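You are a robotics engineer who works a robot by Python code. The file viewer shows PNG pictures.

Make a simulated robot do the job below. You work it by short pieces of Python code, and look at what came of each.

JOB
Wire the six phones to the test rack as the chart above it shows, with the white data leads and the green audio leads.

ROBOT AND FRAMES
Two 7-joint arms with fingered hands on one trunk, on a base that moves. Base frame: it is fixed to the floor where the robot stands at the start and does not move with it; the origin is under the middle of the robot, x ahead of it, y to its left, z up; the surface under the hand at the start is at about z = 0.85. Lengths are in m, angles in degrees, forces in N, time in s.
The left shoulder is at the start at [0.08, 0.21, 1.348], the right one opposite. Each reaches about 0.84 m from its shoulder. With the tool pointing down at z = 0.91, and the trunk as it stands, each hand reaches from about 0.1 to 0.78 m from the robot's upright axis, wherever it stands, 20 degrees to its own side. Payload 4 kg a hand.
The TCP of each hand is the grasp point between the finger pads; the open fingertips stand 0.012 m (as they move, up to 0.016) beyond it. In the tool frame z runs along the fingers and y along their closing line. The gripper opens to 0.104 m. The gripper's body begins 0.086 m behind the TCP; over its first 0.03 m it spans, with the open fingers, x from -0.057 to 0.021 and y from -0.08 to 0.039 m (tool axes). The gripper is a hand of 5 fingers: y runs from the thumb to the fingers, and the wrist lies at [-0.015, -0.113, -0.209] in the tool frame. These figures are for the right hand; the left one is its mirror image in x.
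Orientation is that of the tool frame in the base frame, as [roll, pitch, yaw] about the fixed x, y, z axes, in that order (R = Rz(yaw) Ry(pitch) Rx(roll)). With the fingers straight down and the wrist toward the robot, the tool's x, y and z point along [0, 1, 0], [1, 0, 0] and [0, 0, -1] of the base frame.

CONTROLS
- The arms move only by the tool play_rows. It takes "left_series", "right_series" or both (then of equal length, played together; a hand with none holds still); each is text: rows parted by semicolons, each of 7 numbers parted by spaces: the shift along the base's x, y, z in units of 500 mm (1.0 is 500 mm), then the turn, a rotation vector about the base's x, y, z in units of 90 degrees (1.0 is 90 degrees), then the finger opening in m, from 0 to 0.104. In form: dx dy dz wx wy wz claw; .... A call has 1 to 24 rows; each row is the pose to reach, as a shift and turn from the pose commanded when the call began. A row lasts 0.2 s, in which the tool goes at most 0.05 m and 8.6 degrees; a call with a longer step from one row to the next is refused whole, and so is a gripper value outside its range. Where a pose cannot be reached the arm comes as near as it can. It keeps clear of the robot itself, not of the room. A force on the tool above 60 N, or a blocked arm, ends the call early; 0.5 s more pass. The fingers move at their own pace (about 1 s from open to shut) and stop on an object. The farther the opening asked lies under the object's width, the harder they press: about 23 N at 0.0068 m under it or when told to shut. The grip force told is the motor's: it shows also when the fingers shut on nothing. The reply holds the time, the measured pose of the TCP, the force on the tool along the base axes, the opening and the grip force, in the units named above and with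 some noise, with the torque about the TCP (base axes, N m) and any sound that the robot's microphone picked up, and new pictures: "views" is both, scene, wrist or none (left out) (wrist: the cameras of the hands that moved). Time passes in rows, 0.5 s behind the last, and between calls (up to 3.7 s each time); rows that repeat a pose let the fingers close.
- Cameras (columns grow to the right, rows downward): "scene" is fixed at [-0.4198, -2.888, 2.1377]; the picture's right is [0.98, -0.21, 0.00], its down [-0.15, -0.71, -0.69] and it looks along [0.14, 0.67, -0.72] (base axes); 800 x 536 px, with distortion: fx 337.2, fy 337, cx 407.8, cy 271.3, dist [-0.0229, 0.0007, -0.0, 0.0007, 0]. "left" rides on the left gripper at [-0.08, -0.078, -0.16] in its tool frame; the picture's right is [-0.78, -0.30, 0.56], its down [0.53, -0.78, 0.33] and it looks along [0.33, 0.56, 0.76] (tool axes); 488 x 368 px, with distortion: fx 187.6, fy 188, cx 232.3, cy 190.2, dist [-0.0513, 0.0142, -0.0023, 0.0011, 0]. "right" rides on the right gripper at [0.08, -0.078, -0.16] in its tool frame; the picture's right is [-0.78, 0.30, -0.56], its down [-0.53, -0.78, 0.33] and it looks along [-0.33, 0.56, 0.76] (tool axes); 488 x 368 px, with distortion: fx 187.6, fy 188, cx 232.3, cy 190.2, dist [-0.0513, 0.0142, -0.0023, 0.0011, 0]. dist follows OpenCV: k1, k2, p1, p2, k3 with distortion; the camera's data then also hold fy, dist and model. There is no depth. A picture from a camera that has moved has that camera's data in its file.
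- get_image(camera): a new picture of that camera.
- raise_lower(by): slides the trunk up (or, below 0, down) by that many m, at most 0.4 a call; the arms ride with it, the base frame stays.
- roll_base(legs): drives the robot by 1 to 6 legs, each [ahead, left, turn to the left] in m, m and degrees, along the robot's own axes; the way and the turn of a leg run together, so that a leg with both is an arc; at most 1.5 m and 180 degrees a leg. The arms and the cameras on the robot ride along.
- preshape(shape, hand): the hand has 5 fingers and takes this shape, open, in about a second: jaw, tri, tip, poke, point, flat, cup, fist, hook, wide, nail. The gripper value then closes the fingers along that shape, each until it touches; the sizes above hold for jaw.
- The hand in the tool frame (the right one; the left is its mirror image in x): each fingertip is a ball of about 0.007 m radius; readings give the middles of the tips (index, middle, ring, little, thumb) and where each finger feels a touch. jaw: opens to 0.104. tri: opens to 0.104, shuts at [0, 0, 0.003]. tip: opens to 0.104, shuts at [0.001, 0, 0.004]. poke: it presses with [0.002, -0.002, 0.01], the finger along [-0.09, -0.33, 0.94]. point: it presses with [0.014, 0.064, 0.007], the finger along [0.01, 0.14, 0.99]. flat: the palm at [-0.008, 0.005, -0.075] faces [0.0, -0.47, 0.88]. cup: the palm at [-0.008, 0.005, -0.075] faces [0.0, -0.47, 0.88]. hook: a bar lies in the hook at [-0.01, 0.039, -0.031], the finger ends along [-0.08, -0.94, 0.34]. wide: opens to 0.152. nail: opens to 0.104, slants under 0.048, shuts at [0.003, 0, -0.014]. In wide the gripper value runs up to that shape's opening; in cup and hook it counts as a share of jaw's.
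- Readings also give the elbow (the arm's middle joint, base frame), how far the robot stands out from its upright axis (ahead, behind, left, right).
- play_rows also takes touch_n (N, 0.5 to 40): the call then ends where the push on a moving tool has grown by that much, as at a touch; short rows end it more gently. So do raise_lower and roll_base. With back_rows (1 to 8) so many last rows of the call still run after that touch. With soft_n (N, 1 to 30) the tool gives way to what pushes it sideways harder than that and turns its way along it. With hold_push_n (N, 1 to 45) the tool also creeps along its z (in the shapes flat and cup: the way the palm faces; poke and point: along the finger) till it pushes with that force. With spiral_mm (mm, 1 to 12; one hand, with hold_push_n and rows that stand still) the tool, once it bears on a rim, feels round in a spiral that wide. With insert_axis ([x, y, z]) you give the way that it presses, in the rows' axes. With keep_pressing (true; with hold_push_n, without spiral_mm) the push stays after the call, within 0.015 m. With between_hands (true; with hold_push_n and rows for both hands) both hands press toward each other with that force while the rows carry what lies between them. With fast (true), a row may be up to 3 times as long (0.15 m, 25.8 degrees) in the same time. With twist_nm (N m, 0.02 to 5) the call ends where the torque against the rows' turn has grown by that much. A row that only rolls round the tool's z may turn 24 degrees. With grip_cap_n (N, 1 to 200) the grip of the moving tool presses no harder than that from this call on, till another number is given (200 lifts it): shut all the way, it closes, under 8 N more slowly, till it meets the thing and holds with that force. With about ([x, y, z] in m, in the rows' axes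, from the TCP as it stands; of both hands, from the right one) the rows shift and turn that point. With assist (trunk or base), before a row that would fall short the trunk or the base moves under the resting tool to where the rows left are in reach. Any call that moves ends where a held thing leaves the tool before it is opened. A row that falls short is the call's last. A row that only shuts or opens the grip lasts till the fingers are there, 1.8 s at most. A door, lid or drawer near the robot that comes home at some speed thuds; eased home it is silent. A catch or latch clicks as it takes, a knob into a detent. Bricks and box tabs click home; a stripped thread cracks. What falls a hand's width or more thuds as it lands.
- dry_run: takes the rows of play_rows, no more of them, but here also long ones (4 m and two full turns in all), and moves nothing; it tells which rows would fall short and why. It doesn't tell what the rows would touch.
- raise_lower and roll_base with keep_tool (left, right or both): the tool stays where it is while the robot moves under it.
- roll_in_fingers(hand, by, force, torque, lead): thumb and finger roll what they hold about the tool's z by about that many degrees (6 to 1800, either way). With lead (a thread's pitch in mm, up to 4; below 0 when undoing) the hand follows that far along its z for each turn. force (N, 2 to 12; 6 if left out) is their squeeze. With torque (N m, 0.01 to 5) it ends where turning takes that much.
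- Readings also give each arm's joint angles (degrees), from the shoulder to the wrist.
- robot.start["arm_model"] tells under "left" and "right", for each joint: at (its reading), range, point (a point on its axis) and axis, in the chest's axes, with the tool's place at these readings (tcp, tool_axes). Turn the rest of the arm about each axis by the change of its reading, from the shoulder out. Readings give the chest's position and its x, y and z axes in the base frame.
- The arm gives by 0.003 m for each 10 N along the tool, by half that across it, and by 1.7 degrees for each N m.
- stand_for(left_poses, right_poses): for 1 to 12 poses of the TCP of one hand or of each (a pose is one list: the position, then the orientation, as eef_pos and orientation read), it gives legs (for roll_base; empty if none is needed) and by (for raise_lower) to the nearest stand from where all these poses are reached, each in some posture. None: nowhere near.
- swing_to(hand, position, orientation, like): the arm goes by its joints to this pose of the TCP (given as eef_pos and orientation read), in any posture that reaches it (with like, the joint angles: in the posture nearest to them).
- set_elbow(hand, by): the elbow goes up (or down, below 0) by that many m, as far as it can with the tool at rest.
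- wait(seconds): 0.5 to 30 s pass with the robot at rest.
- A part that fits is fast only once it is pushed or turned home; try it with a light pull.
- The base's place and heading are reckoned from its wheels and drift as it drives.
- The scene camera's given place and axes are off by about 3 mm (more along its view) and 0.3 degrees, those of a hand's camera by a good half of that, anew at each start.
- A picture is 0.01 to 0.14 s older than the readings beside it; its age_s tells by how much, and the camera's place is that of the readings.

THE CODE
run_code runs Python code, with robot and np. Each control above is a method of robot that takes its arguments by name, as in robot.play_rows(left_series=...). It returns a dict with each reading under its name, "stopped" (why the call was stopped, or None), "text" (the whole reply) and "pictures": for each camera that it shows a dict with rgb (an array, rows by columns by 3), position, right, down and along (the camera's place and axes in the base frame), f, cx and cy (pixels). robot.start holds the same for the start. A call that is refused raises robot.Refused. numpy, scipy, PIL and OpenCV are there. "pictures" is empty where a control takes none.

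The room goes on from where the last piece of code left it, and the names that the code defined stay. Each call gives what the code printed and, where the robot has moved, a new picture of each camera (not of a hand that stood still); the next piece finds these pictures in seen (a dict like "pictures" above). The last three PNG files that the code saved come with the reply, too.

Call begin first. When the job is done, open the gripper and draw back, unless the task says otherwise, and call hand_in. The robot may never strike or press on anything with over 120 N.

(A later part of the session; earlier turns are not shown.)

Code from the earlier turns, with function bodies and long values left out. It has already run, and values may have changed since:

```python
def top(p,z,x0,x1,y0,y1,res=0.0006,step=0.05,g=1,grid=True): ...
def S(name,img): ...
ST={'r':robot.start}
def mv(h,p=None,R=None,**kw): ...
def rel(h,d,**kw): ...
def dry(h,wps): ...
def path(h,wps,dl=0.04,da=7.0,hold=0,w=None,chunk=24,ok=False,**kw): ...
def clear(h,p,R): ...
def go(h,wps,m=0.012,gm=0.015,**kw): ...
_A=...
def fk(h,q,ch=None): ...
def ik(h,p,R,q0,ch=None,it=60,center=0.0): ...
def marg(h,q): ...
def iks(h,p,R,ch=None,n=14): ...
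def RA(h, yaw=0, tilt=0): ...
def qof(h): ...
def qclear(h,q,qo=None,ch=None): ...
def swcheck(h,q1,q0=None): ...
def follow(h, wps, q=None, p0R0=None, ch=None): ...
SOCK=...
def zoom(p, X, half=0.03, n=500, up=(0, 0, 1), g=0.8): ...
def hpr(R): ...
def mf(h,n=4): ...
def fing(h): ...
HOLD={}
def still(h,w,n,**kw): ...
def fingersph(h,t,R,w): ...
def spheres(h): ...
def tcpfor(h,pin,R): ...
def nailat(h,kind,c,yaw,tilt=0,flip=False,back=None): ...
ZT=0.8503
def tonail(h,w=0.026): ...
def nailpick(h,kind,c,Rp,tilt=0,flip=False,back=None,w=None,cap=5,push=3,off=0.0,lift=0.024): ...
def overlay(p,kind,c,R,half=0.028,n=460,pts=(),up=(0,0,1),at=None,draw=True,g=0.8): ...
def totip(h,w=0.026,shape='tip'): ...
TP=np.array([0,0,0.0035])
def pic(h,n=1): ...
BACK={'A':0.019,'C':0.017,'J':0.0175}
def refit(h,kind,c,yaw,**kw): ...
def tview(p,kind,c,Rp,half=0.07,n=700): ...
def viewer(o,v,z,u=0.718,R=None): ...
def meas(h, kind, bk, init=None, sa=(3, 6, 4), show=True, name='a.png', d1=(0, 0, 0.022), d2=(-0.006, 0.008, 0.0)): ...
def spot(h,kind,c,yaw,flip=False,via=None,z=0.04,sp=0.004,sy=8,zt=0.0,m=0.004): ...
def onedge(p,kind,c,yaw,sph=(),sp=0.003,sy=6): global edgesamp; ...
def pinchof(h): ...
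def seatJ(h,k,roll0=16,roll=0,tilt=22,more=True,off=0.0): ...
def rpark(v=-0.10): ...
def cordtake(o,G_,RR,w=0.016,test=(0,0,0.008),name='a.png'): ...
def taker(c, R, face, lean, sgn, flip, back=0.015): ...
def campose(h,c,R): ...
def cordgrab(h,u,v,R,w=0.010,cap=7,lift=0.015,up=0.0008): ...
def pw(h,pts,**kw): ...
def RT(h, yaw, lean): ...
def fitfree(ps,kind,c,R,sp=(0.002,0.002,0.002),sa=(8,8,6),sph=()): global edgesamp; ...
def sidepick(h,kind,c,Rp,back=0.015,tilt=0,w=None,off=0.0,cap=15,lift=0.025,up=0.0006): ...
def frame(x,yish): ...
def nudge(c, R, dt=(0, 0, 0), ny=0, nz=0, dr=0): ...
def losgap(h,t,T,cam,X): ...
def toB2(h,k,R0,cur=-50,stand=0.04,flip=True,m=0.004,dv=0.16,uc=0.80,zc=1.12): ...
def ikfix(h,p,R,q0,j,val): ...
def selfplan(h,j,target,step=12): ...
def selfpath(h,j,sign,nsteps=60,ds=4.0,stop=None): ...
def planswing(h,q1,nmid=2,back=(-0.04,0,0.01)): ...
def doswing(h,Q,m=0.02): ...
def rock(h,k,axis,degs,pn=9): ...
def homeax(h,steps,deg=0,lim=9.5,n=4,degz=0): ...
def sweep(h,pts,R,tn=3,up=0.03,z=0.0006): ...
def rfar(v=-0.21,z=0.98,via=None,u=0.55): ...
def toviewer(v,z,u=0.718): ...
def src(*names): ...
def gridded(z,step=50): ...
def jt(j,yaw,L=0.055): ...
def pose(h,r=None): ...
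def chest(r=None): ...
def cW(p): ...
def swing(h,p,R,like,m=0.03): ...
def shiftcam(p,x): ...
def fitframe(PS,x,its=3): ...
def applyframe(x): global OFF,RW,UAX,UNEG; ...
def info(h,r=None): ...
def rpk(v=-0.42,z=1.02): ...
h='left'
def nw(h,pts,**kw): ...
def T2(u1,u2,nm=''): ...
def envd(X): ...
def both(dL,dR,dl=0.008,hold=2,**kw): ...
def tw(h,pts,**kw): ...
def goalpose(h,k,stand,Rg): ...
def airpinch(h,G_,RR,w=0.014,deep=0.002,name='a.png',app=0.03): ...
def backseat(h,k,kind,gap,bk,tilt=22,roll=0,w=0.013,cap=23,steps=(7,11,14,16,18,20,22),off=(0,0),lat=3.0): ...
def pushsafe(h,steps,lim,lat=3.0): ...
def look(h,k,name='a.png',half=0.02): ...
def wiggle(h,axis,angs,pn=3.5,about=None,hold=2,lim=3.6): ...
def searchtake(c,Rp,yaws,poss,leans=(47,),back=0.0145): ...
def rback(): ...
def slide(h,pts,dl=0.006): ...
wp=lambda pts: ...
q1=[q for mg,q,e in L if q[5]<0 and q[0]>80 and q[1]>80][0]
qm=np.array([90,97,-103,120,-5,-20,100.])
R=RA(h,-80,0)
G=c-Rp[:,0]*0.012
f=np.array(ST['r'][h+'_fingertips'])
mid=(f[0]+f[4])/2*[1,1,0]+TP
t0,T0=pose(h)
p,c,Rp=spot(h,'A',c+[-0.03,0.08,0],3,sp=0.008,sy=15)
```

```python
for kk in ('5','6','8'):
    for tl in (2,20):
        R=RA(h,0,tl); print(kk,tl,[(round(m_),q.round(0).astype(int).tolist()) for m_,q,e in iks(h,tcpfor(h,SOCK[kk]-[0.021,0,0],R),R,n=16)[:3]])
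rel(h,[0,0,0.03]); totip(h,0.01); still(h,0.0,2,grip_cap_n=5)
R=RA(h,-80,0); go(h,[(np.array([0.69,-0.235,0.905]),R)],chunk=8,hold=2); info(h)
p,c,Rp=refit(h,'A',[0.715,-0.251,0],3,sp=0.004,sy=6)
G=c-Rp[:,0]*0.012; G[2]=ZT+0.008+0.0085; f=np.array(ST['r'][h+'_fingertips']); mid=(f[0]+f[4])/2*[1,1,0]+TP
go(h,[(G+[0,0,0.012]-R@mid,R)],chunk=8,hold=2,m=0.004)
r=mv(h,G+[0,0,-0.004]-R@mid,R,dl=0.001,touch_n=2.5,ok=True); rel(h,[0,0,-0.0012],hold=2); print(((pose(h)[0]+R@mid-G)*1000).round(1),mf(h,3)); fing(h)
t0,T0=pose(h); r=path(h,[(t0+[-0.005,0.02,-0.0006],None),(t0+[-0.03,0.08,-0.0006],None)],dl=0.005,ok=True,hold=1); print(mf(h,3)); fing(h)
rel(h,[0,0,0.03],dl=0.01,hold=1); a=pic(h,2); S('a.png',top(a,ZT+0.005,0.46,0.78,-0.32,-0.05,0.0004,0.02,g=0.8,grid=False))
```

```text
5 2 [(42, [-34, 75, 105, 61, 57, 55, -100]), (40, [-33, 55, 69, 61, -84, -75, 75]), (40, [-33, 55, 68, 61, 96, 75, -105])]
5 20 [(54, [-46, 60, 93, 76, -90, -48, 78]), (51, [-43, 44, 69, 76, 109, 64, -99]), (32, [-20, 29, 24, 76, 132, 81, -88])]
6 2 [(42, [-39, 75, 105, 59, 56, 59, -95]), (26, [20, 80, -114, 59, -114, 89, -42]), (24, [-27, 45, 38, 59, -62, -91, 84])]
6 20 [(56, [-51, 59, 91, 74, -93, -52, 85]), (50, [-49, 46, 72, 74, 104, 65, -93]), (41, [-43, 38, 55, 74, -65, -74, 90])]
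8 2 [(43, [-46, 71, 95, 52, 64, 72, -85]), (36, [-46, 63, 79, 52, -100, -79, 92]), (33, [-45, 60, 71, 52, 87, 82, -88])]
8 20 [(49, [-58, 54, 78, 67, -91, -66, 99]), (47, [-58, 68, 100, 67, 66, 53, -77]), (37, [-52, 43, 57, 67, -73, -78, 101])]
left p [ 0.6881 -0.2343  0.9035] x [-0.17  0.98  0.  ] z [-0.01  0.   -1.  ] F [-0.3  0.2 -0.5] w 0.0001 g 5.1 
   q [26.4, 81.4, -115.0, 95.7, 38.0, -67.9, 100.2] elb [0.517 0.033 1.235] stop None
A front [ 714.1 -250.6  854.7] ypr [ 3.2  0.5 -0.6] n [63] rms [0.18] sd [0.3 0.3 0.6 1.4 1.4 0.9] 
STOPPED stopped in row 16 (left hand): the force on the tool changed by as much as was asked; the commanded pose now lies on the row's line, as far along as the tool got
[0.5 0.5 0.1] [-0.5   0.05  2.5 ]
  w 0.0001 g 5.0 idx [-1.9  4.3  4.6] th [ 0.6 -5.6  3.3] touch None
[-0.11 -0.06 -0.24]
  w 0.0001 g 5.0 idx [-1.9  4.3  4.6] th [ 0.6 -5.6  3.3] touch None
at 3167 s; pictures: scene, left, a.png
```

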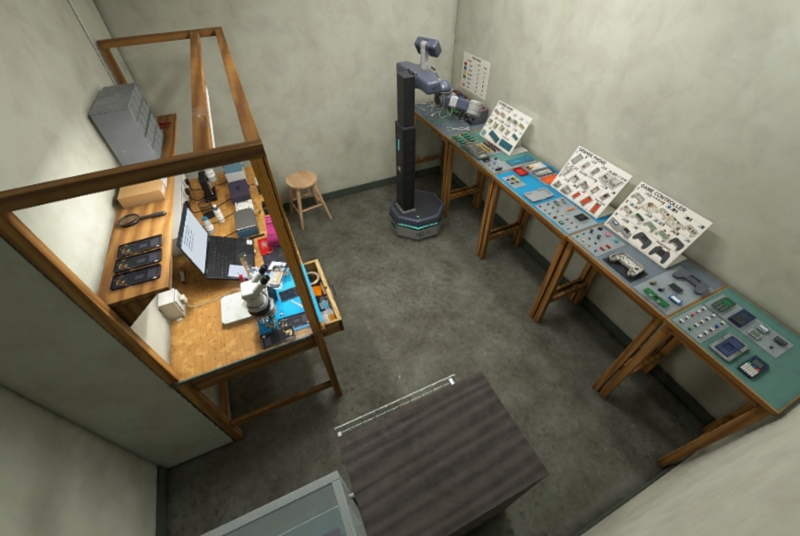

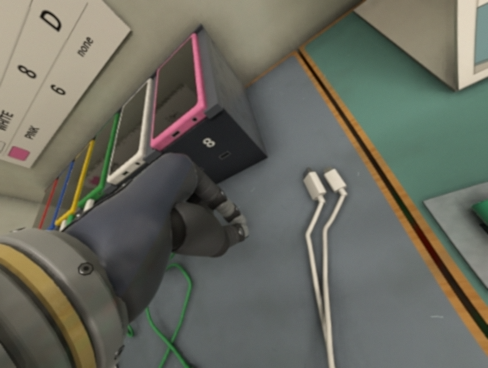

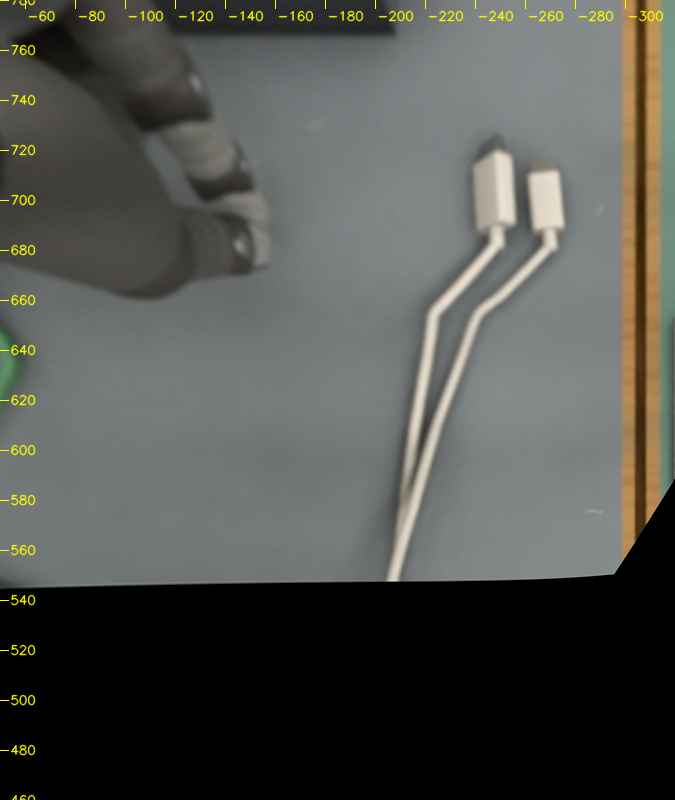

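```python
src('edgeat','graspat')
R=RA(h,-30,0); go(h,[(np.array([0.675,-0.235,0.91]),R)],chunk=8,hold=2,w=0.014); info(h)
p=pic(h,2); c,Rp=onedge(p,'A',[0.715,-0.245],3,fingersph(h,*pose(h),0)); print(c,hpr(Rp))
S('a.png',np.hstack([tview(p,'A',c,Rp,half=0.1),overlay(p,'A',c,Rp,0.05,700)]))
```

```text
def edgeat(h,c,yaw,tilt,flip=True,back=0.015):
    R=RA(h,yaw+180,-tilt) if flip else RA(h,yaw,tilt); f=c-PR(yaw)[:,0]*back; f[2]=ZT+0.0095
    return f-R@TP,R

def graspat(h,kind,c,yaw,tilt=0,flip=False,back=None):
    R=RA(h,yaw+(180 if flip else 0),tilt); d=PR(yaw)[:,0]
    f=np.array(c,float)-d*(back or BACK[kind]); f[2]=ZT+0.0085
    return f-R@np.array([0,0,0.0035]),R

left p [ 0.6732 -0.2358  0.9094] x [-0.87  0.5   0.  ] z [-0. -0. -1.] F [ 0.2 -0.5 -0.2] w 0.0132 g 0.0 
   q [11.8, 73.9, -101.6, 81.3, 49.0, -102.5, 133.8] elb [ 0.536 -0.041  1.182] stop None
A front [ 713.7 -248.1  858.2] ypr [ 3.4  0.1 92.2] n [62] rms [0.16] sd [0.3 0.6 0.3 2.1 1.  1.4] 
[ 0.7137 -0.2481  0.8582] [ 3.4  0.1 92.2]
at 3172 s; pictures: scene, left, a.png
```

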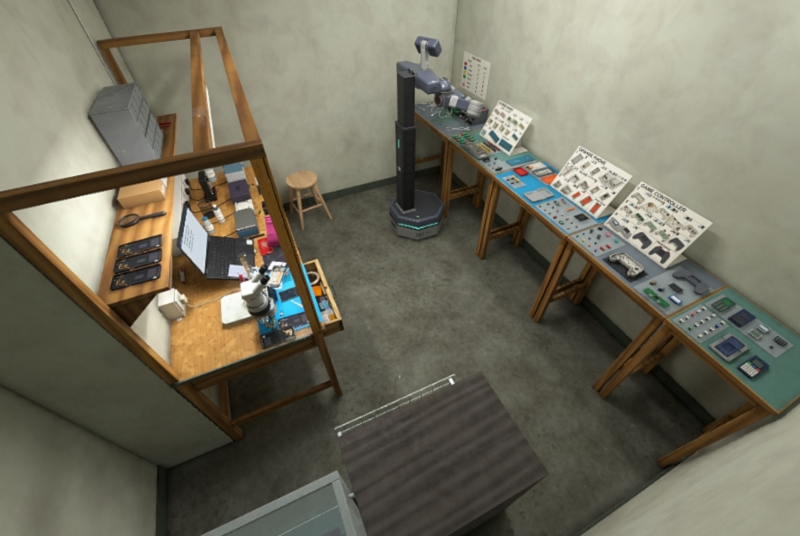

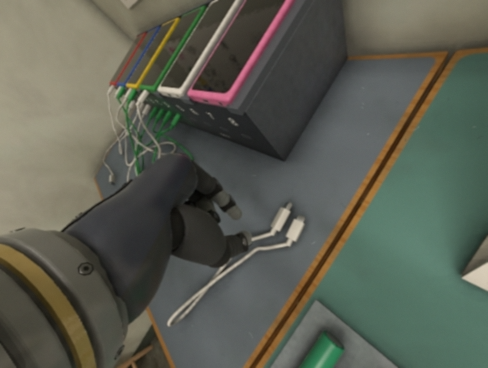

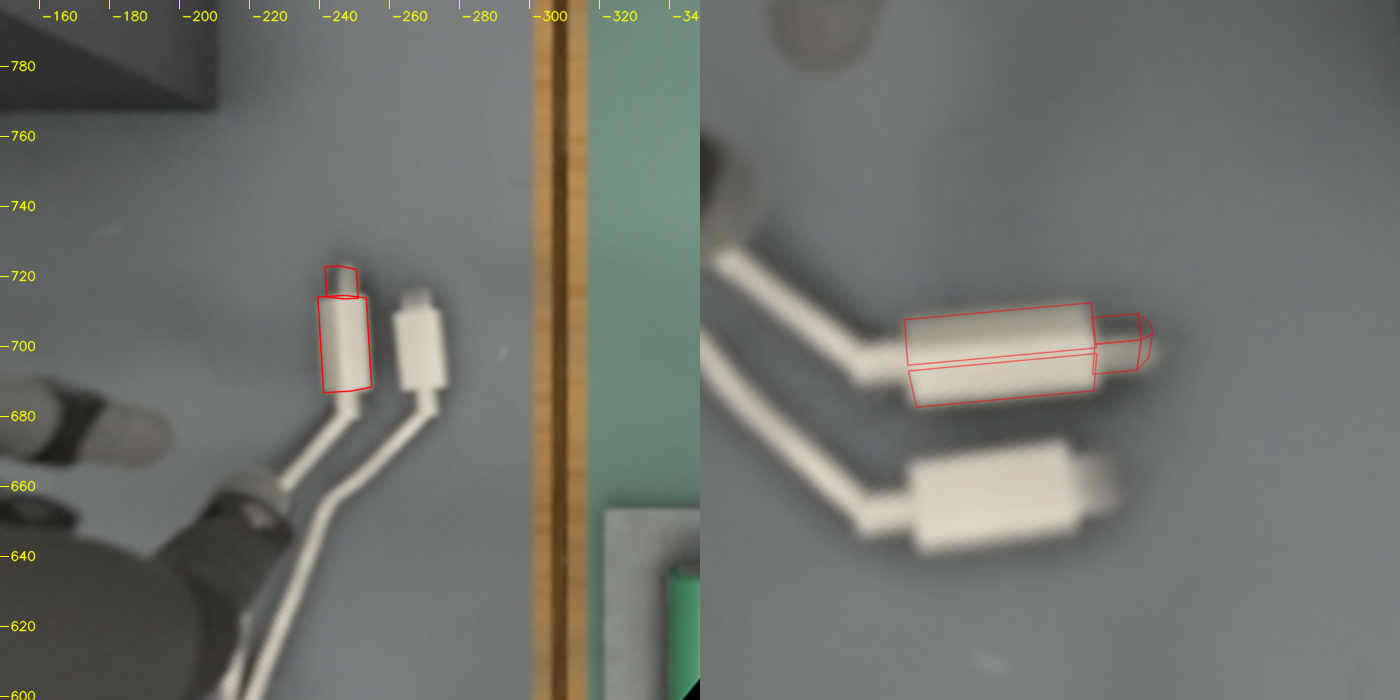

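```python
cA,RpA=c.copy(),Rp.copy()
qo=qof('right')
def best(h,p,R,q0):
    q,e,pts=ik(h,np.asarray(p),R,np.array(q0,float),center=0.6,it=120); return q,e,pts[3]
for nm,Pp,R in [('pick',np.array([0.70,-0.248,0.864]),RA(h,3,0)),('pick',np.array([0.70,-0.248,0.864]),RA(h,3,15))]+[(kk,SOCK[kk]-[0.021,0,0],RA(h,0,tl)) for kk in ('5','6','8') for tl in (2,20)]:
    pv,Rv=viewer('right',Pp[1]-0.185,0.90); Lr=iks('right',pv,Rv,n=10)
    for q0 in ([20,80,-114,59,66,-89,138],[-33,55,69,61,-84,-75,75]):
        q,e,el=best(h,Pp-R@TP,R,q0); print(nm,round(marg(h,q)),q.round(0),round(e,4),el.round(2),[np.round(qclear(h,q,qr)[1],3) for m_,qr,_ in Lr[:3]])
```

```text
pick 15 [  -4.   74. -105.   47.   68. -100.  150.] 0.0 [ 0.55 -0.12  1.19] [np.float64(0.029), np.float64(0.029), np.float64(0.029)]
pick 29 [ -54.   64.   82.   47. -102.  -86.  105.] 0.0 [ 0.4  -0.35  1.13] [np.float64(0.029), np.float64(0.029), np.float64(0.029)]
pick 15 [ -47.   38.   26.   61.  -55. -100.  117.] 0.0 [ 0.36 -0.25  1.02] [np.float64(0.006), np.float64(0.006), np.float64(0.006)]
pick 37 [-66.  55.  78.  61. -94. -78. 111.] 0.0 [ 0.34 -0.35  1.09] [np.float64(0.006), np.float64(0.006), np.float64(0.006)]
5 20 [  29.   75. -101.   62.   51.  -95.  130.] 0.0 [0.5  0.04 1.19] [np.float64(0.077), np.float64(0.077), np.float64(0.077)]
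5 42 [-34.  59.  74.  62. -90. -73.  73.] 0.0 [ 0.45 -0.28  1.11] [np.float64(-0.023), np.float64(0.073), np.float64(0.056)]
5 20 [ 20.  32. -36.  78. -22. -95. 106.] 0.0 [ 0.39 -0.06  1.  ] [np.float64(0.053), np.float64(0.053), np.float64(0.053)]
5 52 [-45.  47.  73.  78. -74. -63.  78.] 0.0 [ 0.4  -0.28  1.06] [np.float64(0.043), np.float64(0.02), np.float64(0.053)]
6 18 [  23.   76. -102.   60.   55.  -97.  134.] 0.0 [0.52 0.01 1.2 ] [np.float64(0.077), np.float64(0.077), np.float64(0.077)]
6 39 [-39.  61.  75.  60. -93. -76.  79.] 0.0 [ 0.44 -0.3   1.11] [np.float64(0.077), np.float64(0.048), np.float64(0.027)]
6 18 [  5.  30. -22.  77. -30. -97. 107.] 0.0 [ 0.39 -0.1   1.  ] [np.float64(0.053), np.float64(0.053), np.float64(0.053)]
6 49 [-50.  49.  74.  77. -78. -66.  84.] 0.0 [ 0.38 -0.3   1.06] [np.float64(0.053), np.float64(0.053), np.float64(0.033)]
8 17 [   8.   77. -104.   53.   62.  -98.  140.] 0.0 [ 0.55 -0.06  1.2 ] [np.float64(0.077), np.float64(0.077), np.float64(0.077)]
8 34 [-46.  64.  77.  53. -99. -81.  91.] 0.0 [ 0.43 -0.32  1.13] [np.float64(0.077), np.float64(0.077), np.float64(0.077)]
8 17 [-24.  33.   3.  70. -44. -98. 110.] 0.0 [ 0.39 -0.18  1.  ] [np.float64(0.053), np.float64(0.053), np.float64(0.053)]
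8 44 [-58.  52.  73.  70. -86. -71.  98.] 0.0 [ 0.36 -0.33  1.08] [np.float64(0.053), np.float64(0.053), np.float64(0.053)]
at 3172 s; pictures: none, as the robot has not moved
```

```python
go('right',[([0.56,-0.50,1.06],RA('right',100,40))],m=0.01,chunk=8); info('right')
go(h,[(np.array([0.66,-0.17,0.99]),RA(h,-10,18))],chunk=8); info(h)
q1,e,el=best(h,np.array([0.66,-0.17,0.99]),RA(h,-10,18),[-50,49,74,77,-78,-66,84]); print(q1.round(0),el.round(2),qclear(h,q1))
Q=planswing(h,q1,nmid=1,back=(-0.02,0,0.02))
```

```text
right p [ 0.5589 -0.4996  1.0592] x [-0.13  0.75  0.65] z [-0.11  0.64 -0.76] F [1.1 0.3 1.1] w 0.0164 g 0.0 
   q [90.7, 86.8, -102.7, 121.4, 108.8, -33.2, 18.4] elb [ 0.227 -0.834  1.254] stop None
left p [ 0.661  -0.17    0.9904] x [-0.94  0.17 -0.31] z [ 0.3  -0.05 -0.95] F [0.3 0.1 0.4] w 0.0132 g 0.0 
   q [26.1, 77.8, -96.5, 101.2, 46.4, -113.7, 157.3] elb [0.511 0.03  1.203] stop None
[-77.  57.  80. 101. -85. -74.  70.] [ 0.29 -0.37  1.1 ] (np.float64(0.09511026658293786), np.float64(0.16611783964758833))
[  32.   31.   -6.   75.   59. -109.   46.] (array([0.055, 0.195]), array([ 0.66, -0.23,  0.98]), array([ 0.68, -0.13,  1.02])) turn 86
[-77.  57.  80. 101. -85. -74.  70.] (array([0.005, 0.166]), array([ 0.66, -0.17,  0.98]), array([ 0.79, -0.13,  1.03])) turn 0
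at 3175 s; pictures: scene, right, left
```

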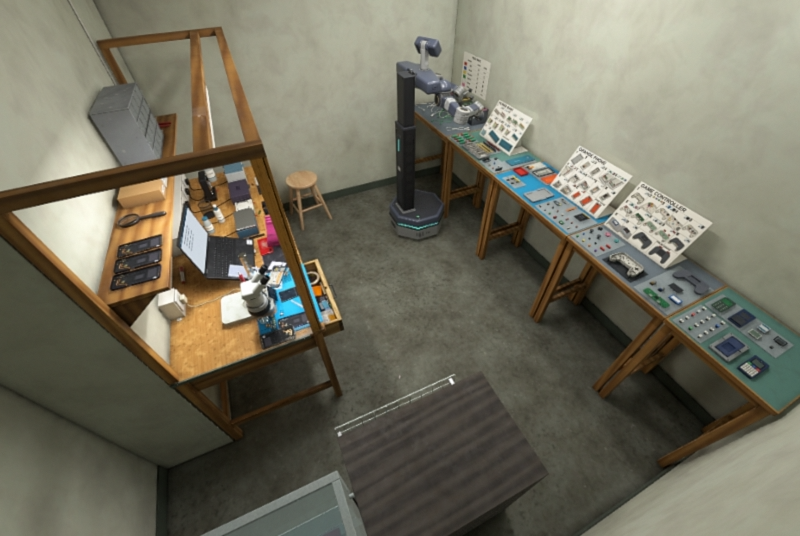

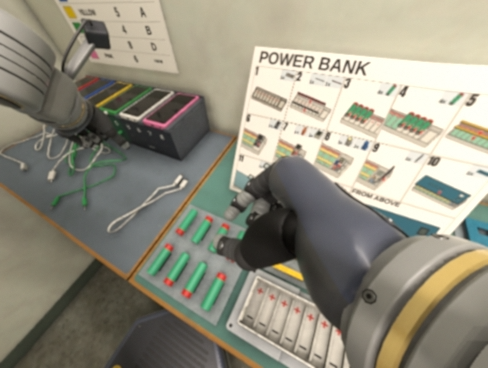

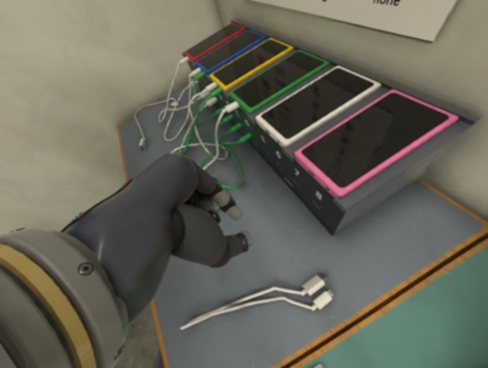

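```python
def selfpath(h,p,R,q0,q1,step=4,n=120):
    ch=chest(); q=np.array(q0,float); q1=np.array(q1,float); out=[q.copy()]; prev=None
    for i in range(n):
        t,T,pts,axs=fk(h,q,ch); J=np.vstack([np.cross(axs,t-pts).T,0.25*axs.T]); v=np.linalg.svd(J)[2][-1]
        v=v*np.sign(v@((q1-q) if prev is None else prev)); prev=v
        q,e,_=ik(h,p,R,q+v*step,ch,it=10); out.append(q.copy())
        if e>2e-3 or np.abs(q-q1).max()<step*1.2: break
    return np.array(out)
pe,Re=np.array([0.69,-0.12,0.985]),RA(h,0,42)
go(h,[(pe,Re)],chunk=8); info(h)
q1,e,el=best(h,pe,Re,[-50,49,74,77,-78,-66,84]); SP=selfpath(h,pe,Re,qof(h),q1)
for q in SP[::6]: print(q.round(0),round(marg(h,q)),np.round(qclear(h,q),3))
print(q1.round(0),SP[-1].round(0))
```

```text
left p [ 0.6922 -0.1183  0.9843] x [-0.74 -0.   -0.67] z [ 0.67  0.01 -0.74] F [ 0.9  0.  -0.2] w 0.0132 g 0.2 
   q [35.1, 68.5, -104.0, 105.1, 18.9, -111.5, 173.2] elb [0.479 0.062 1.158] stop None
[  35.   68. -104.  105.   19. -112.  173.] -1 [0.066 0.208]
[  38.   57.  -96.  105.    5. -114.  160.] 1 [0.066 0.21 ]
[  38.   45.  -87.  105.   -9. -113.  148.] 2 [0.066 0.21 ]
[  36.   34.  -77.  105.  -22. -110.  136.] 5 [0.066 0.21 ]
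[  28.   24.  -62.  105.  -33. -105.  126.] 10 [0.066 0.21 ]
[  16.   18.  -45.  105.  -40. -101.  120.] 14 [0.066 0.21 ]
[  2.  15. -28. 105. -44. -98. 116.] 17 [0.066 0.21 ]
[-13.  14. -10. 105. -48. -95. 114.] 20 [0.066 0.21 ]
[-29.  14.   8. 105. -51. -92. 111.] 23 [0.066 0.21 ]
[-44.  15.  26. 105. -54. -89. 109.] 26 [0.066 0.21 ]
[-59.  18.  43. 105. -57. -85. 106.] 30 [0.066 0.21 ]
[-71.  23.  61. 105. -62. -79. 102.] 36 [0.066 0.21 ]
[-73.  25.  63. 105. -63. -77. 102.] [-71.  23.  61. 105. -62. -79. 102.]
at 3176 s; pictures: scene, left
```

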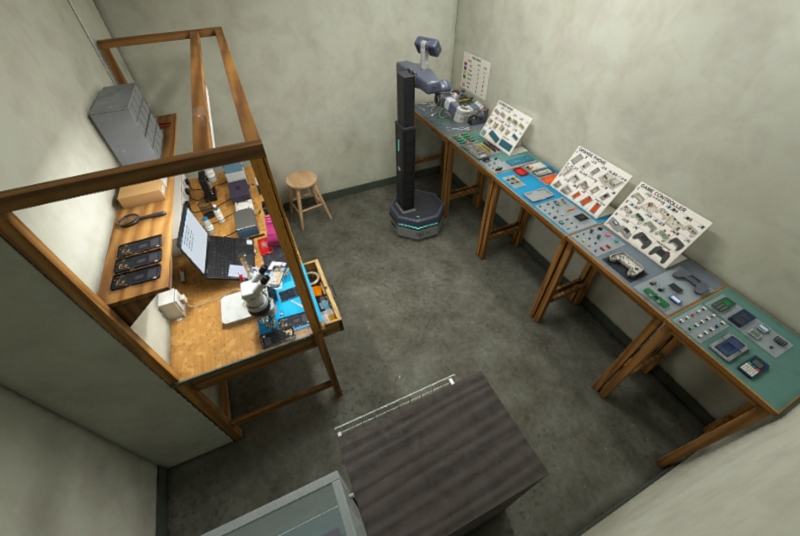

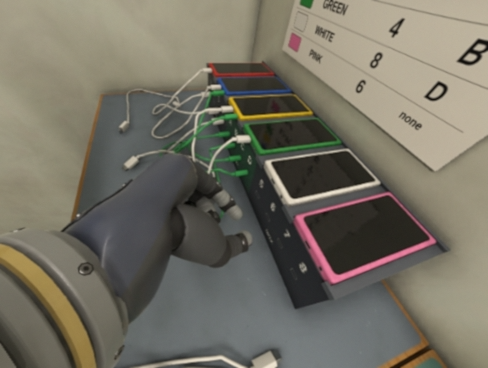

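```python
for q in (SP[26],SP[48],SP[-1]):
    print(swcheck(h,q)); swing(h,pe,Re,q,m=0.025); print(qof(h).round(0))
R=RA(h,3.4,15); G=cA-RpA[:,0]*0.014; G[2]=ZT+0.0145
go(h,[(G+[-0.03,0.02,0.06]-R@TP,R),(G+[0,0,0.022]-R@TP,R)],chunk=8,hold=2,w=0.012,m=0.008); info(h); fing(h); print(qclear(h,qof(h)))
a=pic(h,2); S('a.png',overlay(a,'A',cA,RpA,0.05,700))
```

```text
(array([0.051, 0.192]), array([ 0.69, -0.18,  0.98]), array([ 0.71, -0.12,  1.01]))
[  22.   21.  -53.  105.  -37. -103.  123.]
(array([0.061, 0.207]), array([ 0.69, -0.13,  0.98]), array([ 0.7 , -0.12,  1.  ]))
[-26.  14.   4. 106. -50. -92. 112.]
(array([0.061, 0.209]), array([ 0.69, -0.12,  0.98]), array([ 0.7 , -0.12,  1.01]))
[-73.  25.  64. 105. -64. -77. 101.]
left p [ 0.6996 -0.2503  0.8894] x [-0.96 -0.06 -0.26] z [ 0.26  0.02 -0.97] F [ 0.4 -0.6  0.2] w 0.0115 g 0.0 
   q [-61.8, 47.7, 57.6, 64.0, -78.3, -91.0, 109.8] elb [ 0.342 -0.312  1.054] stop None
  w 0.0115 g 0.0 idx [-0.7 13.9  3.3] th [  0.2 -13.5   2.9] touch None
(np.float64(0.028152138211318463), np.float64(0.0734980983313967))
at 3185 s; pictures: scene, left, a.png
```

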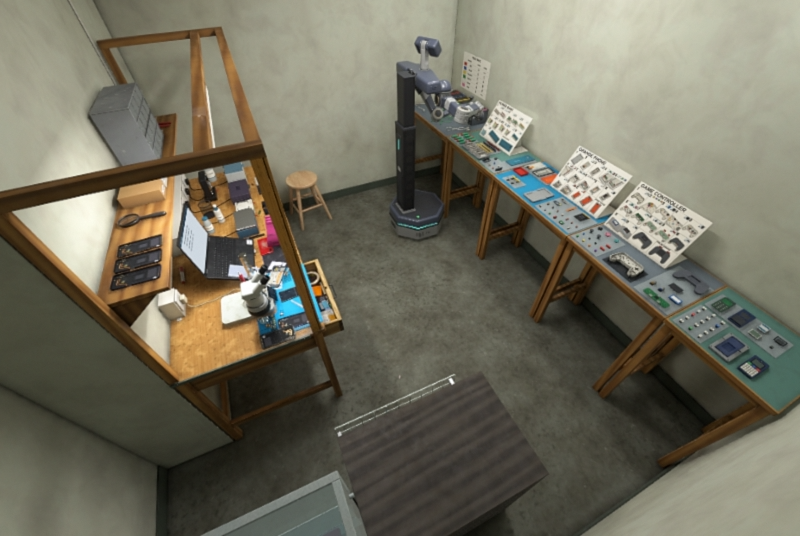

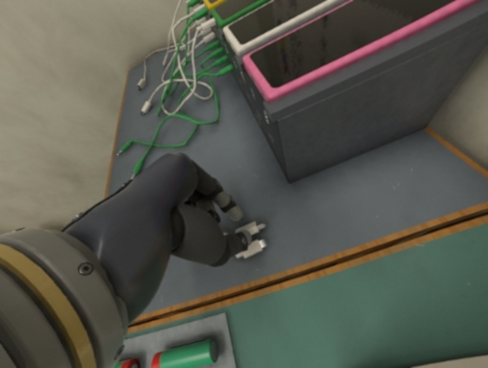

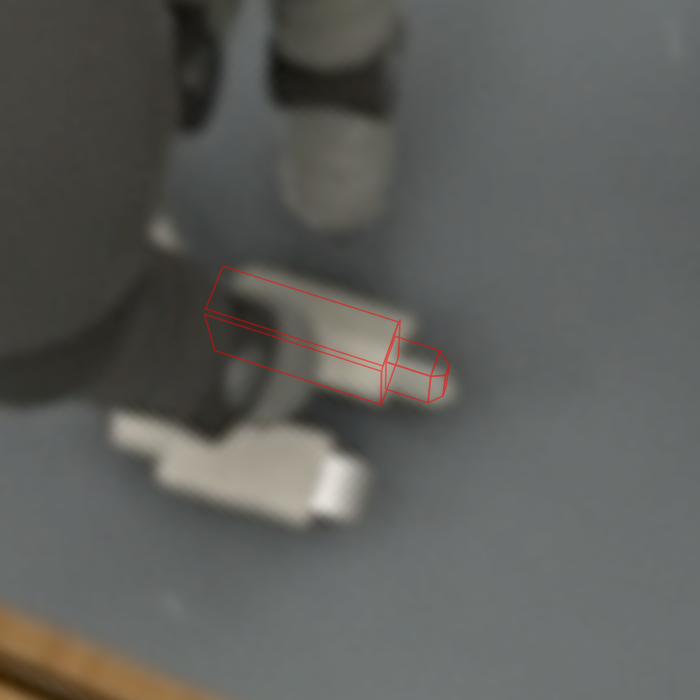

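```python
G=G+[0.001,0.001,0]; e=G+[0,0,0.022]-pinchof(h); print(e*1000)
r=mv(h,G+[0,0,-0.002]-R@TP+e*[0.5,0.5,0],R,dl=0.002,touch_n=1.5,ok=True,hold=1); print((pinchof(h)-G)*1000,mf(h,3)); fing(h)
still(h,0.0,2,grip_cap_n=4); still(h,0.0,1,grip_cap_n=7); fing(h)
t0,T0=pose(h); r=path(h,[(t0+[0,0.004,0.003],None),(t0+[-0.005,0.03,0.003],None),(t0+[-0.03,0.095,0.003],None)],dl=0.006,ok=True,hold=1); fing(h); print(mf(h,3))
a=pic(h,2); b=pic('right',2); S('a.png',np.hstack([zoom(a,pinchof(h),0.07,600)['rgb'],zoom(b,[0.62,-0.2,0.86],0.15,600)['rgb']]))
```

```text
[0.2446 2.3368 0.7807]
[-0.0258  2.4296 -2.3791] [ 0.04 -0.06  0.12]
  w 0.011 g 0.1 idx [-0.7 13.9  3.3] th [  0.2 -13.5   2.9] touch None
  w 0.0032 g 7.1 idx [-1.9  7.5  3.6] th [  0.1 -10.    3.1] touch [[-0.0006, 0.004, 0.0055], None, None, None, [0.0, -0.0034, 0.0043]]
  w 0.0008 g 3.2 idx [-2.   3.8  2.8] th [-0.8 -6.   2.3] touch None
[0.2  0.01 0.48]
at 3195 s; pictures: scene, left, a.png
```

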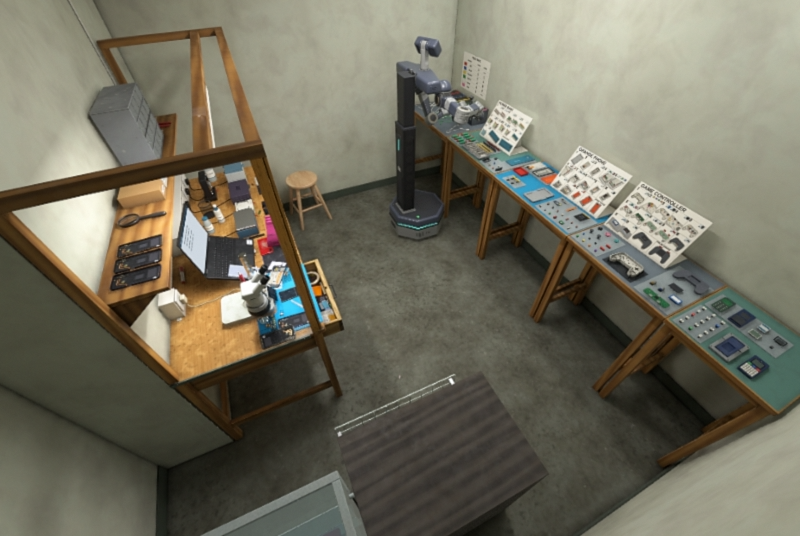

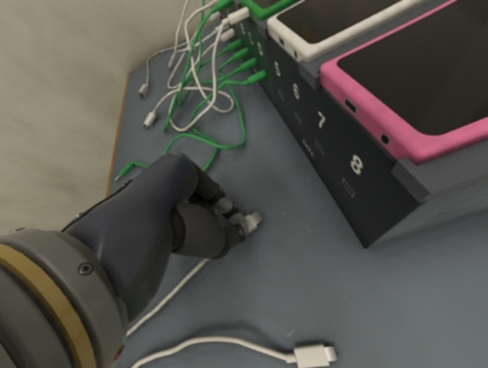

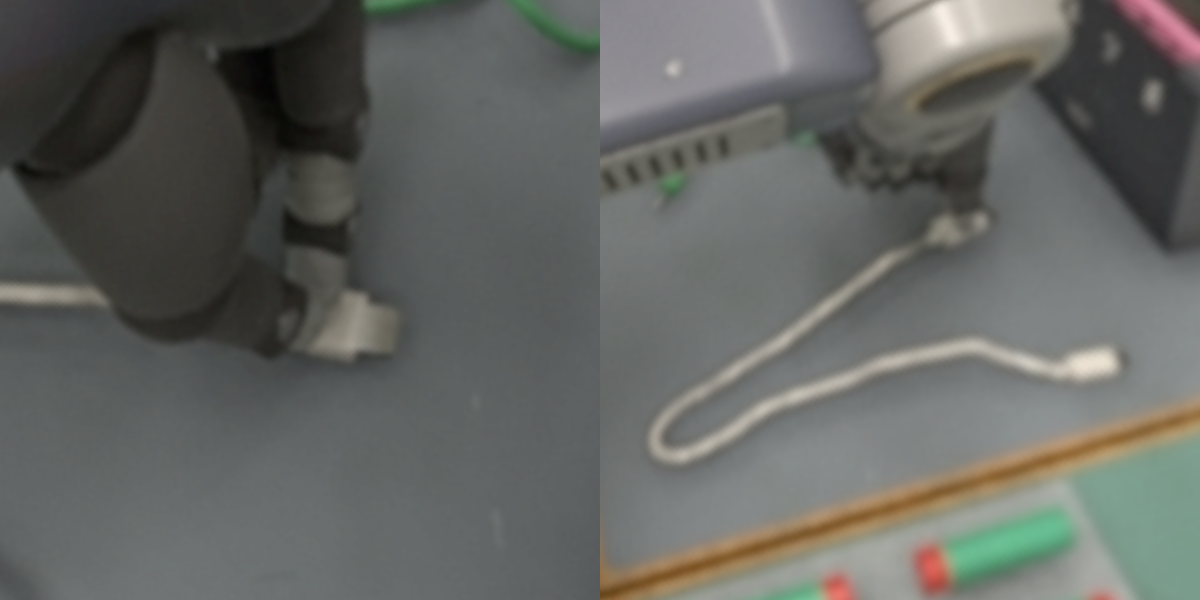

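```python
P0=pinchof(h); still(h,0.02,1); rel(h,[-0.01,0,0.035],dl=0.012); tonail(h,0.026)
p,c,Rp=spot(h,'A',P0+[0.015,0,0],3,sp=0.006,sy=15); S('a.png',tview(p,'A',c,Rp,half=0.07)); info(h)
```

```text
A front [ 683.1 -144.   853.5] ypr [29.3 -1.6  0.7] n [72] rms [0.33] sd [0.2 0.3 0.6 1.4 1.6 1. ] 
left p [ 0.6454 -0.1529  0.884 ] x [-1.   -0.06 -0.  ] z [ 0. -0. -1.] F [-0.6 -0.8 -0.8] w 0.0269 g 0.0 
   q [-59.5, 42.7, 64.6, 78.4, -75.2, -96.0, 85.4] elb [ 0.341 -0.296  1.038] stop None
at 3204 s; pictures: scene, left, a.png
```

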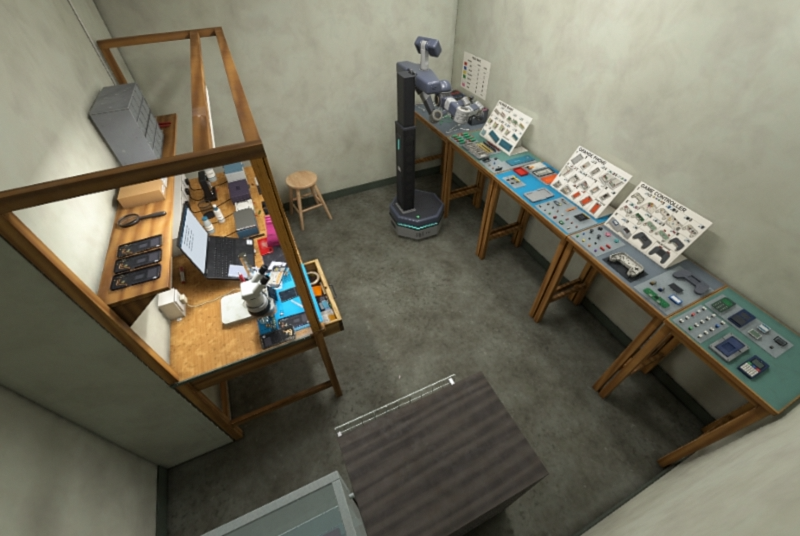

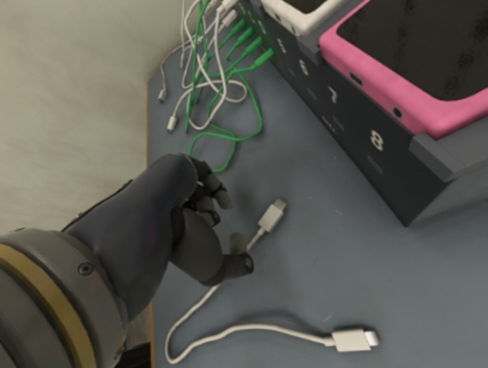

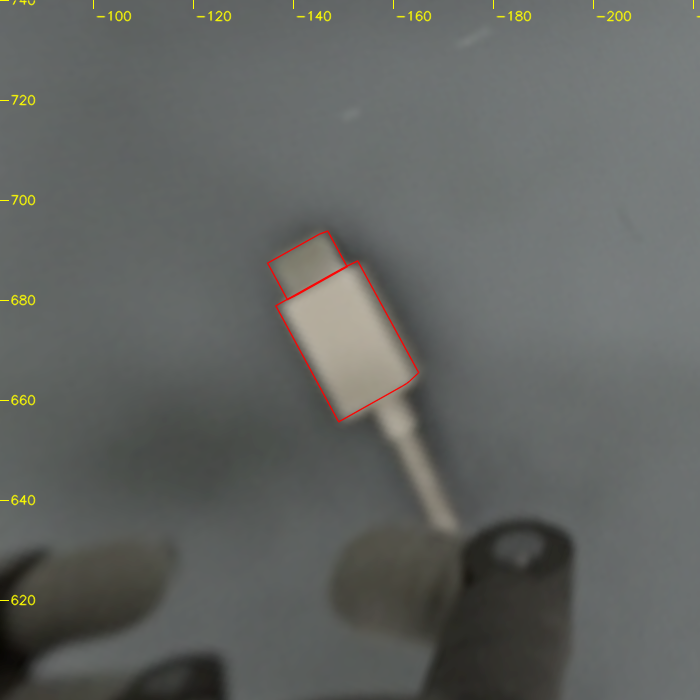

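```python
t,R=nailat(h,'A',c,hpr(Rp)[0]); cs,rs=spheres(h); print('rack',(envd(t+cs@R.T)[:,1]-rs).min().round(3),follow(h,[(t,R)]),dry(h,[(t+[0,0,0.018],R),(t,R)])[:30],BACK)
q,mm=follow(h,[(t,R)]); print(qclear(h,q))
assert (envd(t+cs@R.T)[:,1]-rs).min()>0.005 and mm>3
nailpick(h,'A',c,Rp); still(h,0.0,2,grip_cap_n=7.5); fing(h)
a=pic(h,2); t1,T1=pose(h); S('a.png',overlay(a,'A',t1+T1@HOLD[h][1],T1@HOLD[h][2],0.03,600))
```

```text
rack 0.015 (array([-44.3848,  51.8829,  66.7756,  54.4884, -79.9725, -99.9076, 114.2364]), np.float64(15.09235207495857)) every row is in reach
left fin {'A': 0.019, 'C': 0.016, 'J': 0.0175}
(np.float64(-0.00048732427032493336), np.float64(0.15554518047003435))
STOPPED stopped in row 11 (left hand): the force on the tool changed by as much as was asked; the commanded pose now lies on the row's line, as far along as the tool got
touch at [ 1.5 -1.9  0.3]
None [ 1.8 -2.   0.4] [-0.08, -0.3, 2.62]
  w 0.0261 g 0.0 idx [ -2.3  19.7 -13.9] th [ -1.9 -20.9 -15.1] touch [[-0.0068, 0.0158, -0.0071], None, None, None, None]
None [ 1.3 -2.  -0.1] [-0.11, -1.18, 3.77]
  w 0.0119 g 5.2 idx [ -4.1  12.5 -14.3] th [ -2.7 -14.1 -15.1] touch [[-0.0046, 0.0096, -0.0111], None, None, None, [-0.0028, -0.009, -0.0138]]
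  w 0.011 g 5.3 idx [ -4.1  12.5 -14.3] th [ -2.7 -14.1 -15.1] touch [[-0.0036, 0.0059, -0.0119], None, None, None, [-0.0005, -0.0081, -0.0095]]
  w 0.0096 g 6.9 idx [ -3.2  11.1 -13.3] th [ -2.7 -14.1 -15.1] touch [[-0.0015, 0.0059, -0.0107], None, None, None, [-0.0015, -0.009, -0.0091]]
at 3214 s; pictures: scene, left, a.png
```

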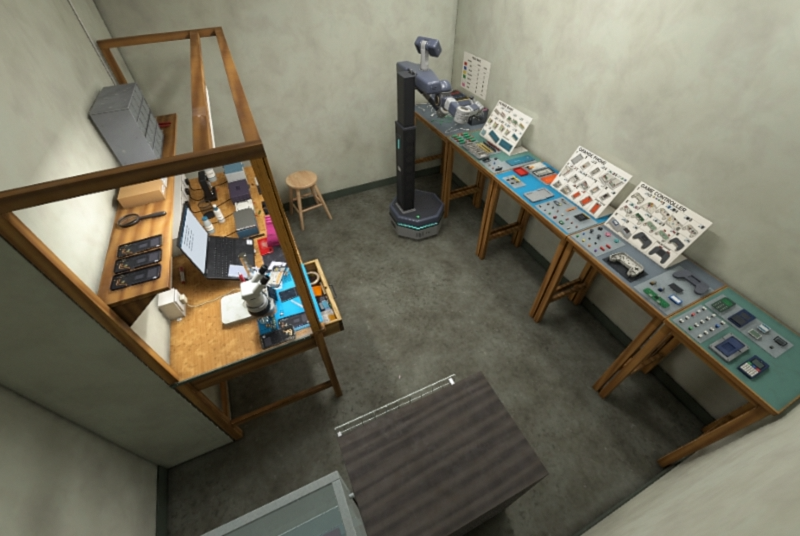

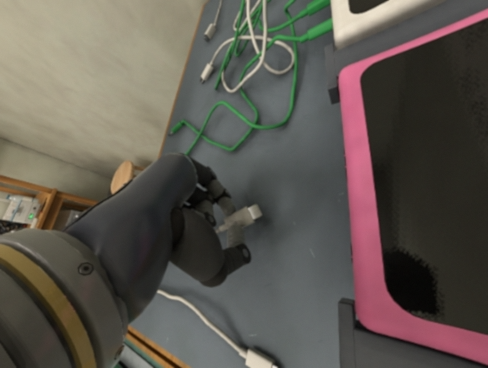

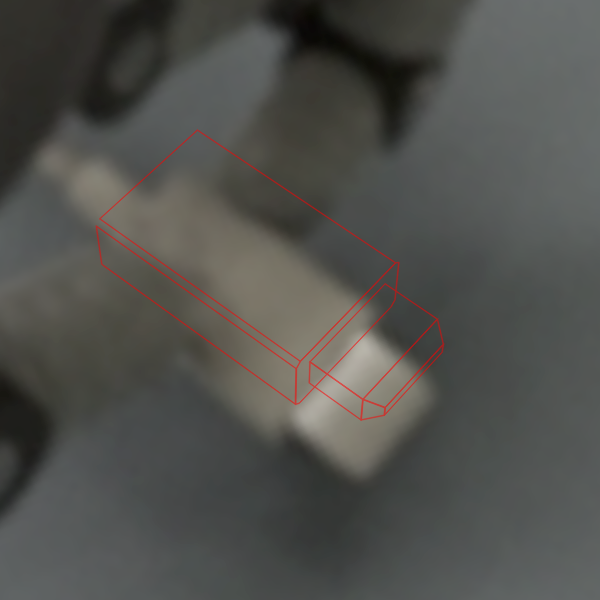

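```python
k='6'; R=RA(h,0,2)
nw(h,[([0.685,-0.12,0.895],RA(h,12,1)),([0.700,-0.085,0.902],R)],dl=0.012,da=4,chunk=8,hold=1); fing(h); info(h)
still('right',0.0,3)
toviewer(-0.085-0.185,0.90); info('right')
c,R=meas(h,'A',0.019); fing(h)
```

```text
w 0.0095 g 7.3 idx [ -3.2  11.1 -13.3] th [ -2.7 -14.1 -15.1] touch [[-0.0027, 0.0066, -0.0108], None, None, None, [-0.0026, -0.0093, -0.0097]]
left p [ 0.6961 -0.0838  0.8869] x [-1.   -0.   -0.03] z [ 0.03 -0.   -1.  ] F [0.1 0.1 0.3] w 0.0095 g 7.3 
   q [-44.8, 44.3, 60.9, 74.1, -73.4, -87.1, 76.8] elb [ 0.389 -0.275  1.042] stop None
Traceback (most recent call last):
  File "code465", line 4, in <module>
    toviewer(-0.085-0.185,0.90); info('right')
    ~~~~~~~~^^^^^^^^^^^^^^^^^^^
  File "code311", line 5, in toviewer
    go('right',wp+[(p+[-0.03,-0.06,0.02],Rr),(p,Rr)],m=0.002,gm=0.008,chunk=8,hold=2); print('arms',np.round(qclear('right',qof('right')),3))
    ~~^^^^^^^^^^^^^^^^^^^^^^^^^^^^^^^^^^^^^^^^^^^^^^^^^^^^^^^^^^^^^^^^^^^^^^^^^^^^^^^
  File "code10", line 34, in go
    if c[0]<m or g<gm: raise Abort(f'clearance {c} handgap {g}')
                       ^^^^^^^^^^^^^^^^^^^^^^^^^^^^^^^^^^^^^^^^^
Abort: clearance (np.float64(-0.038), np.int64(11), 'table') handgap 0.034
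at 3219 s; pictures: scene, right, left
```

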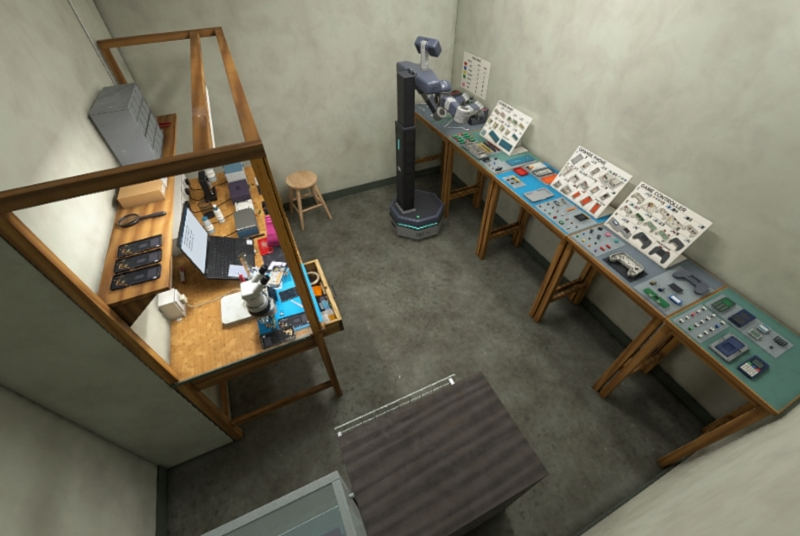

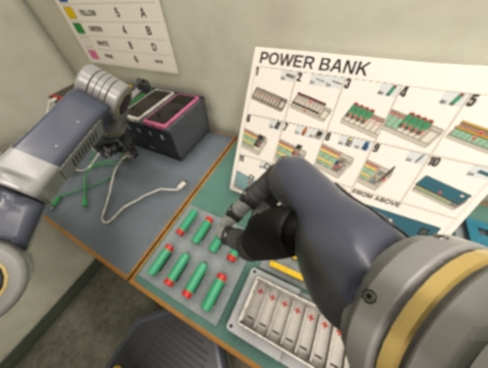

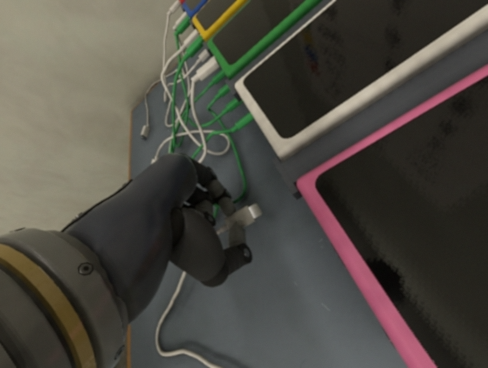

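```python
for zz in (0.945,0.955,0.965):
    pv,Rv=viewer('right',-0.085-0.185,zz,0.712); print(zz,clear('right',pv,Rv),clear('right',pv+[-0.03,-0.06,0.02],Rv),[(round(m_),q.round(0).astype(int).tolist(),np.round(qclear('right',q),3)) for m_,q,e in iks('right',pv,Rv,n=10)[:2]])
nw(h,[([0.695,-0.07,0.962],RA(h,0,3))],dl=0.012,da=4,chunk=8,hold=1); fing(h); info(h)
toviewer(-0.07-0.185,0.962); info('right')
c,R=meas(h,'A',0.019); fing(h)
```

```text
0.945 (np.float64(0.007), np.int64(11), 'table') (np.float64(0.027), np.int64(11), 'table') [(48, [-11, 30, -33, 50, 108, -61, 74], array([0.005, 0.018])), (48, [-22, 28, -11, 50, -85, 67, -104], array([0.005, 0.018]))]
0.955 (np.float64(0.017), np.int64(11), 'table') (np.float64(0.037), np.int64(11), 'table') [(50, [-15, 29, -23, 52, -79, 64, -103], array([0.015, 0.014])), (50, [-4, 33, -49, 52, -62, 56, -106], array([0.015, 0.014]))]
0.965 (np.float64(0.027), np.int64(11), 'table') (np.float64(0.047), np.int64(11), 'table') [(53, [-10, 30, -32, 55, 106, -61, 79], array([0.025, 0.011])), (52, [-1, 35, -54, 54, -59, 55, -104], array([0.025, 0.011]))]
  w 0.009 g 7.4 idx [ -3.2  11.1 -13.3] th [ -4.6 -14.4 -15.1] touch [[-0.0026, 0.0058, -0.0109], None, None, None, [-0.0013, -0.0088, -0.0076]]
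left p [ 0.6925 -0.0671  0.9454] x [-1.    0.   -0.05] z [ 0.05 -0.   -1.  ] F [ 0.2 -0.  -0.1] w 0.009 g 7.4 
   q [-43.8, 47.4, 58.0, 82.0, -74.9, -91.4, 68.2] elb [ 0.397 -0.277  1.054] stop None
arms [0.023 0.027]
right p [ 0.6159 -0.093   0.9786] x [0.99 0.13 0.05] z [-0.14  0.83  0.53] F [0.2 0.2 0.4] w 0.0004 g 3.4 
   q [0.6, 41.7, -69.6, 51.3, 138.9, -49.3, 69.1] elb [ 0.45  -0.56   1.034] stop None
locate left 0 75 shift [ 0.43 -0.12  0.21] rot [0.07 0.06 0.03] med 0.21
locate right 3 0 shift [ 0.86 -0.08 -0.12] rot [ 0.04  0.05 -0.01] med 0.13
A tip [722.  -68.1 951.6] hpr [-0.9 -7.  16.4] sd [0.11 0.14 0.22 1.18 1.05 0.8 ] noise [6.0, 4.0] {}
  rel. to pinch (mm) [18.5 -0.7 -7. ] in hand [ -0.8 -10.1  16.3] cam-read [0.5 1.5 0. ]
  w 0.0089 g 7.4 idx [ -3.2  11.1 -13.3] th [ -3.3 -14.2 -15.4] touch [[-0.0021, 0.007, -0.0112], None, None, None, [-0.0027, -0.0093, -0.0081]]
at 3230 s; pictures: scene, right, left, a.png
```

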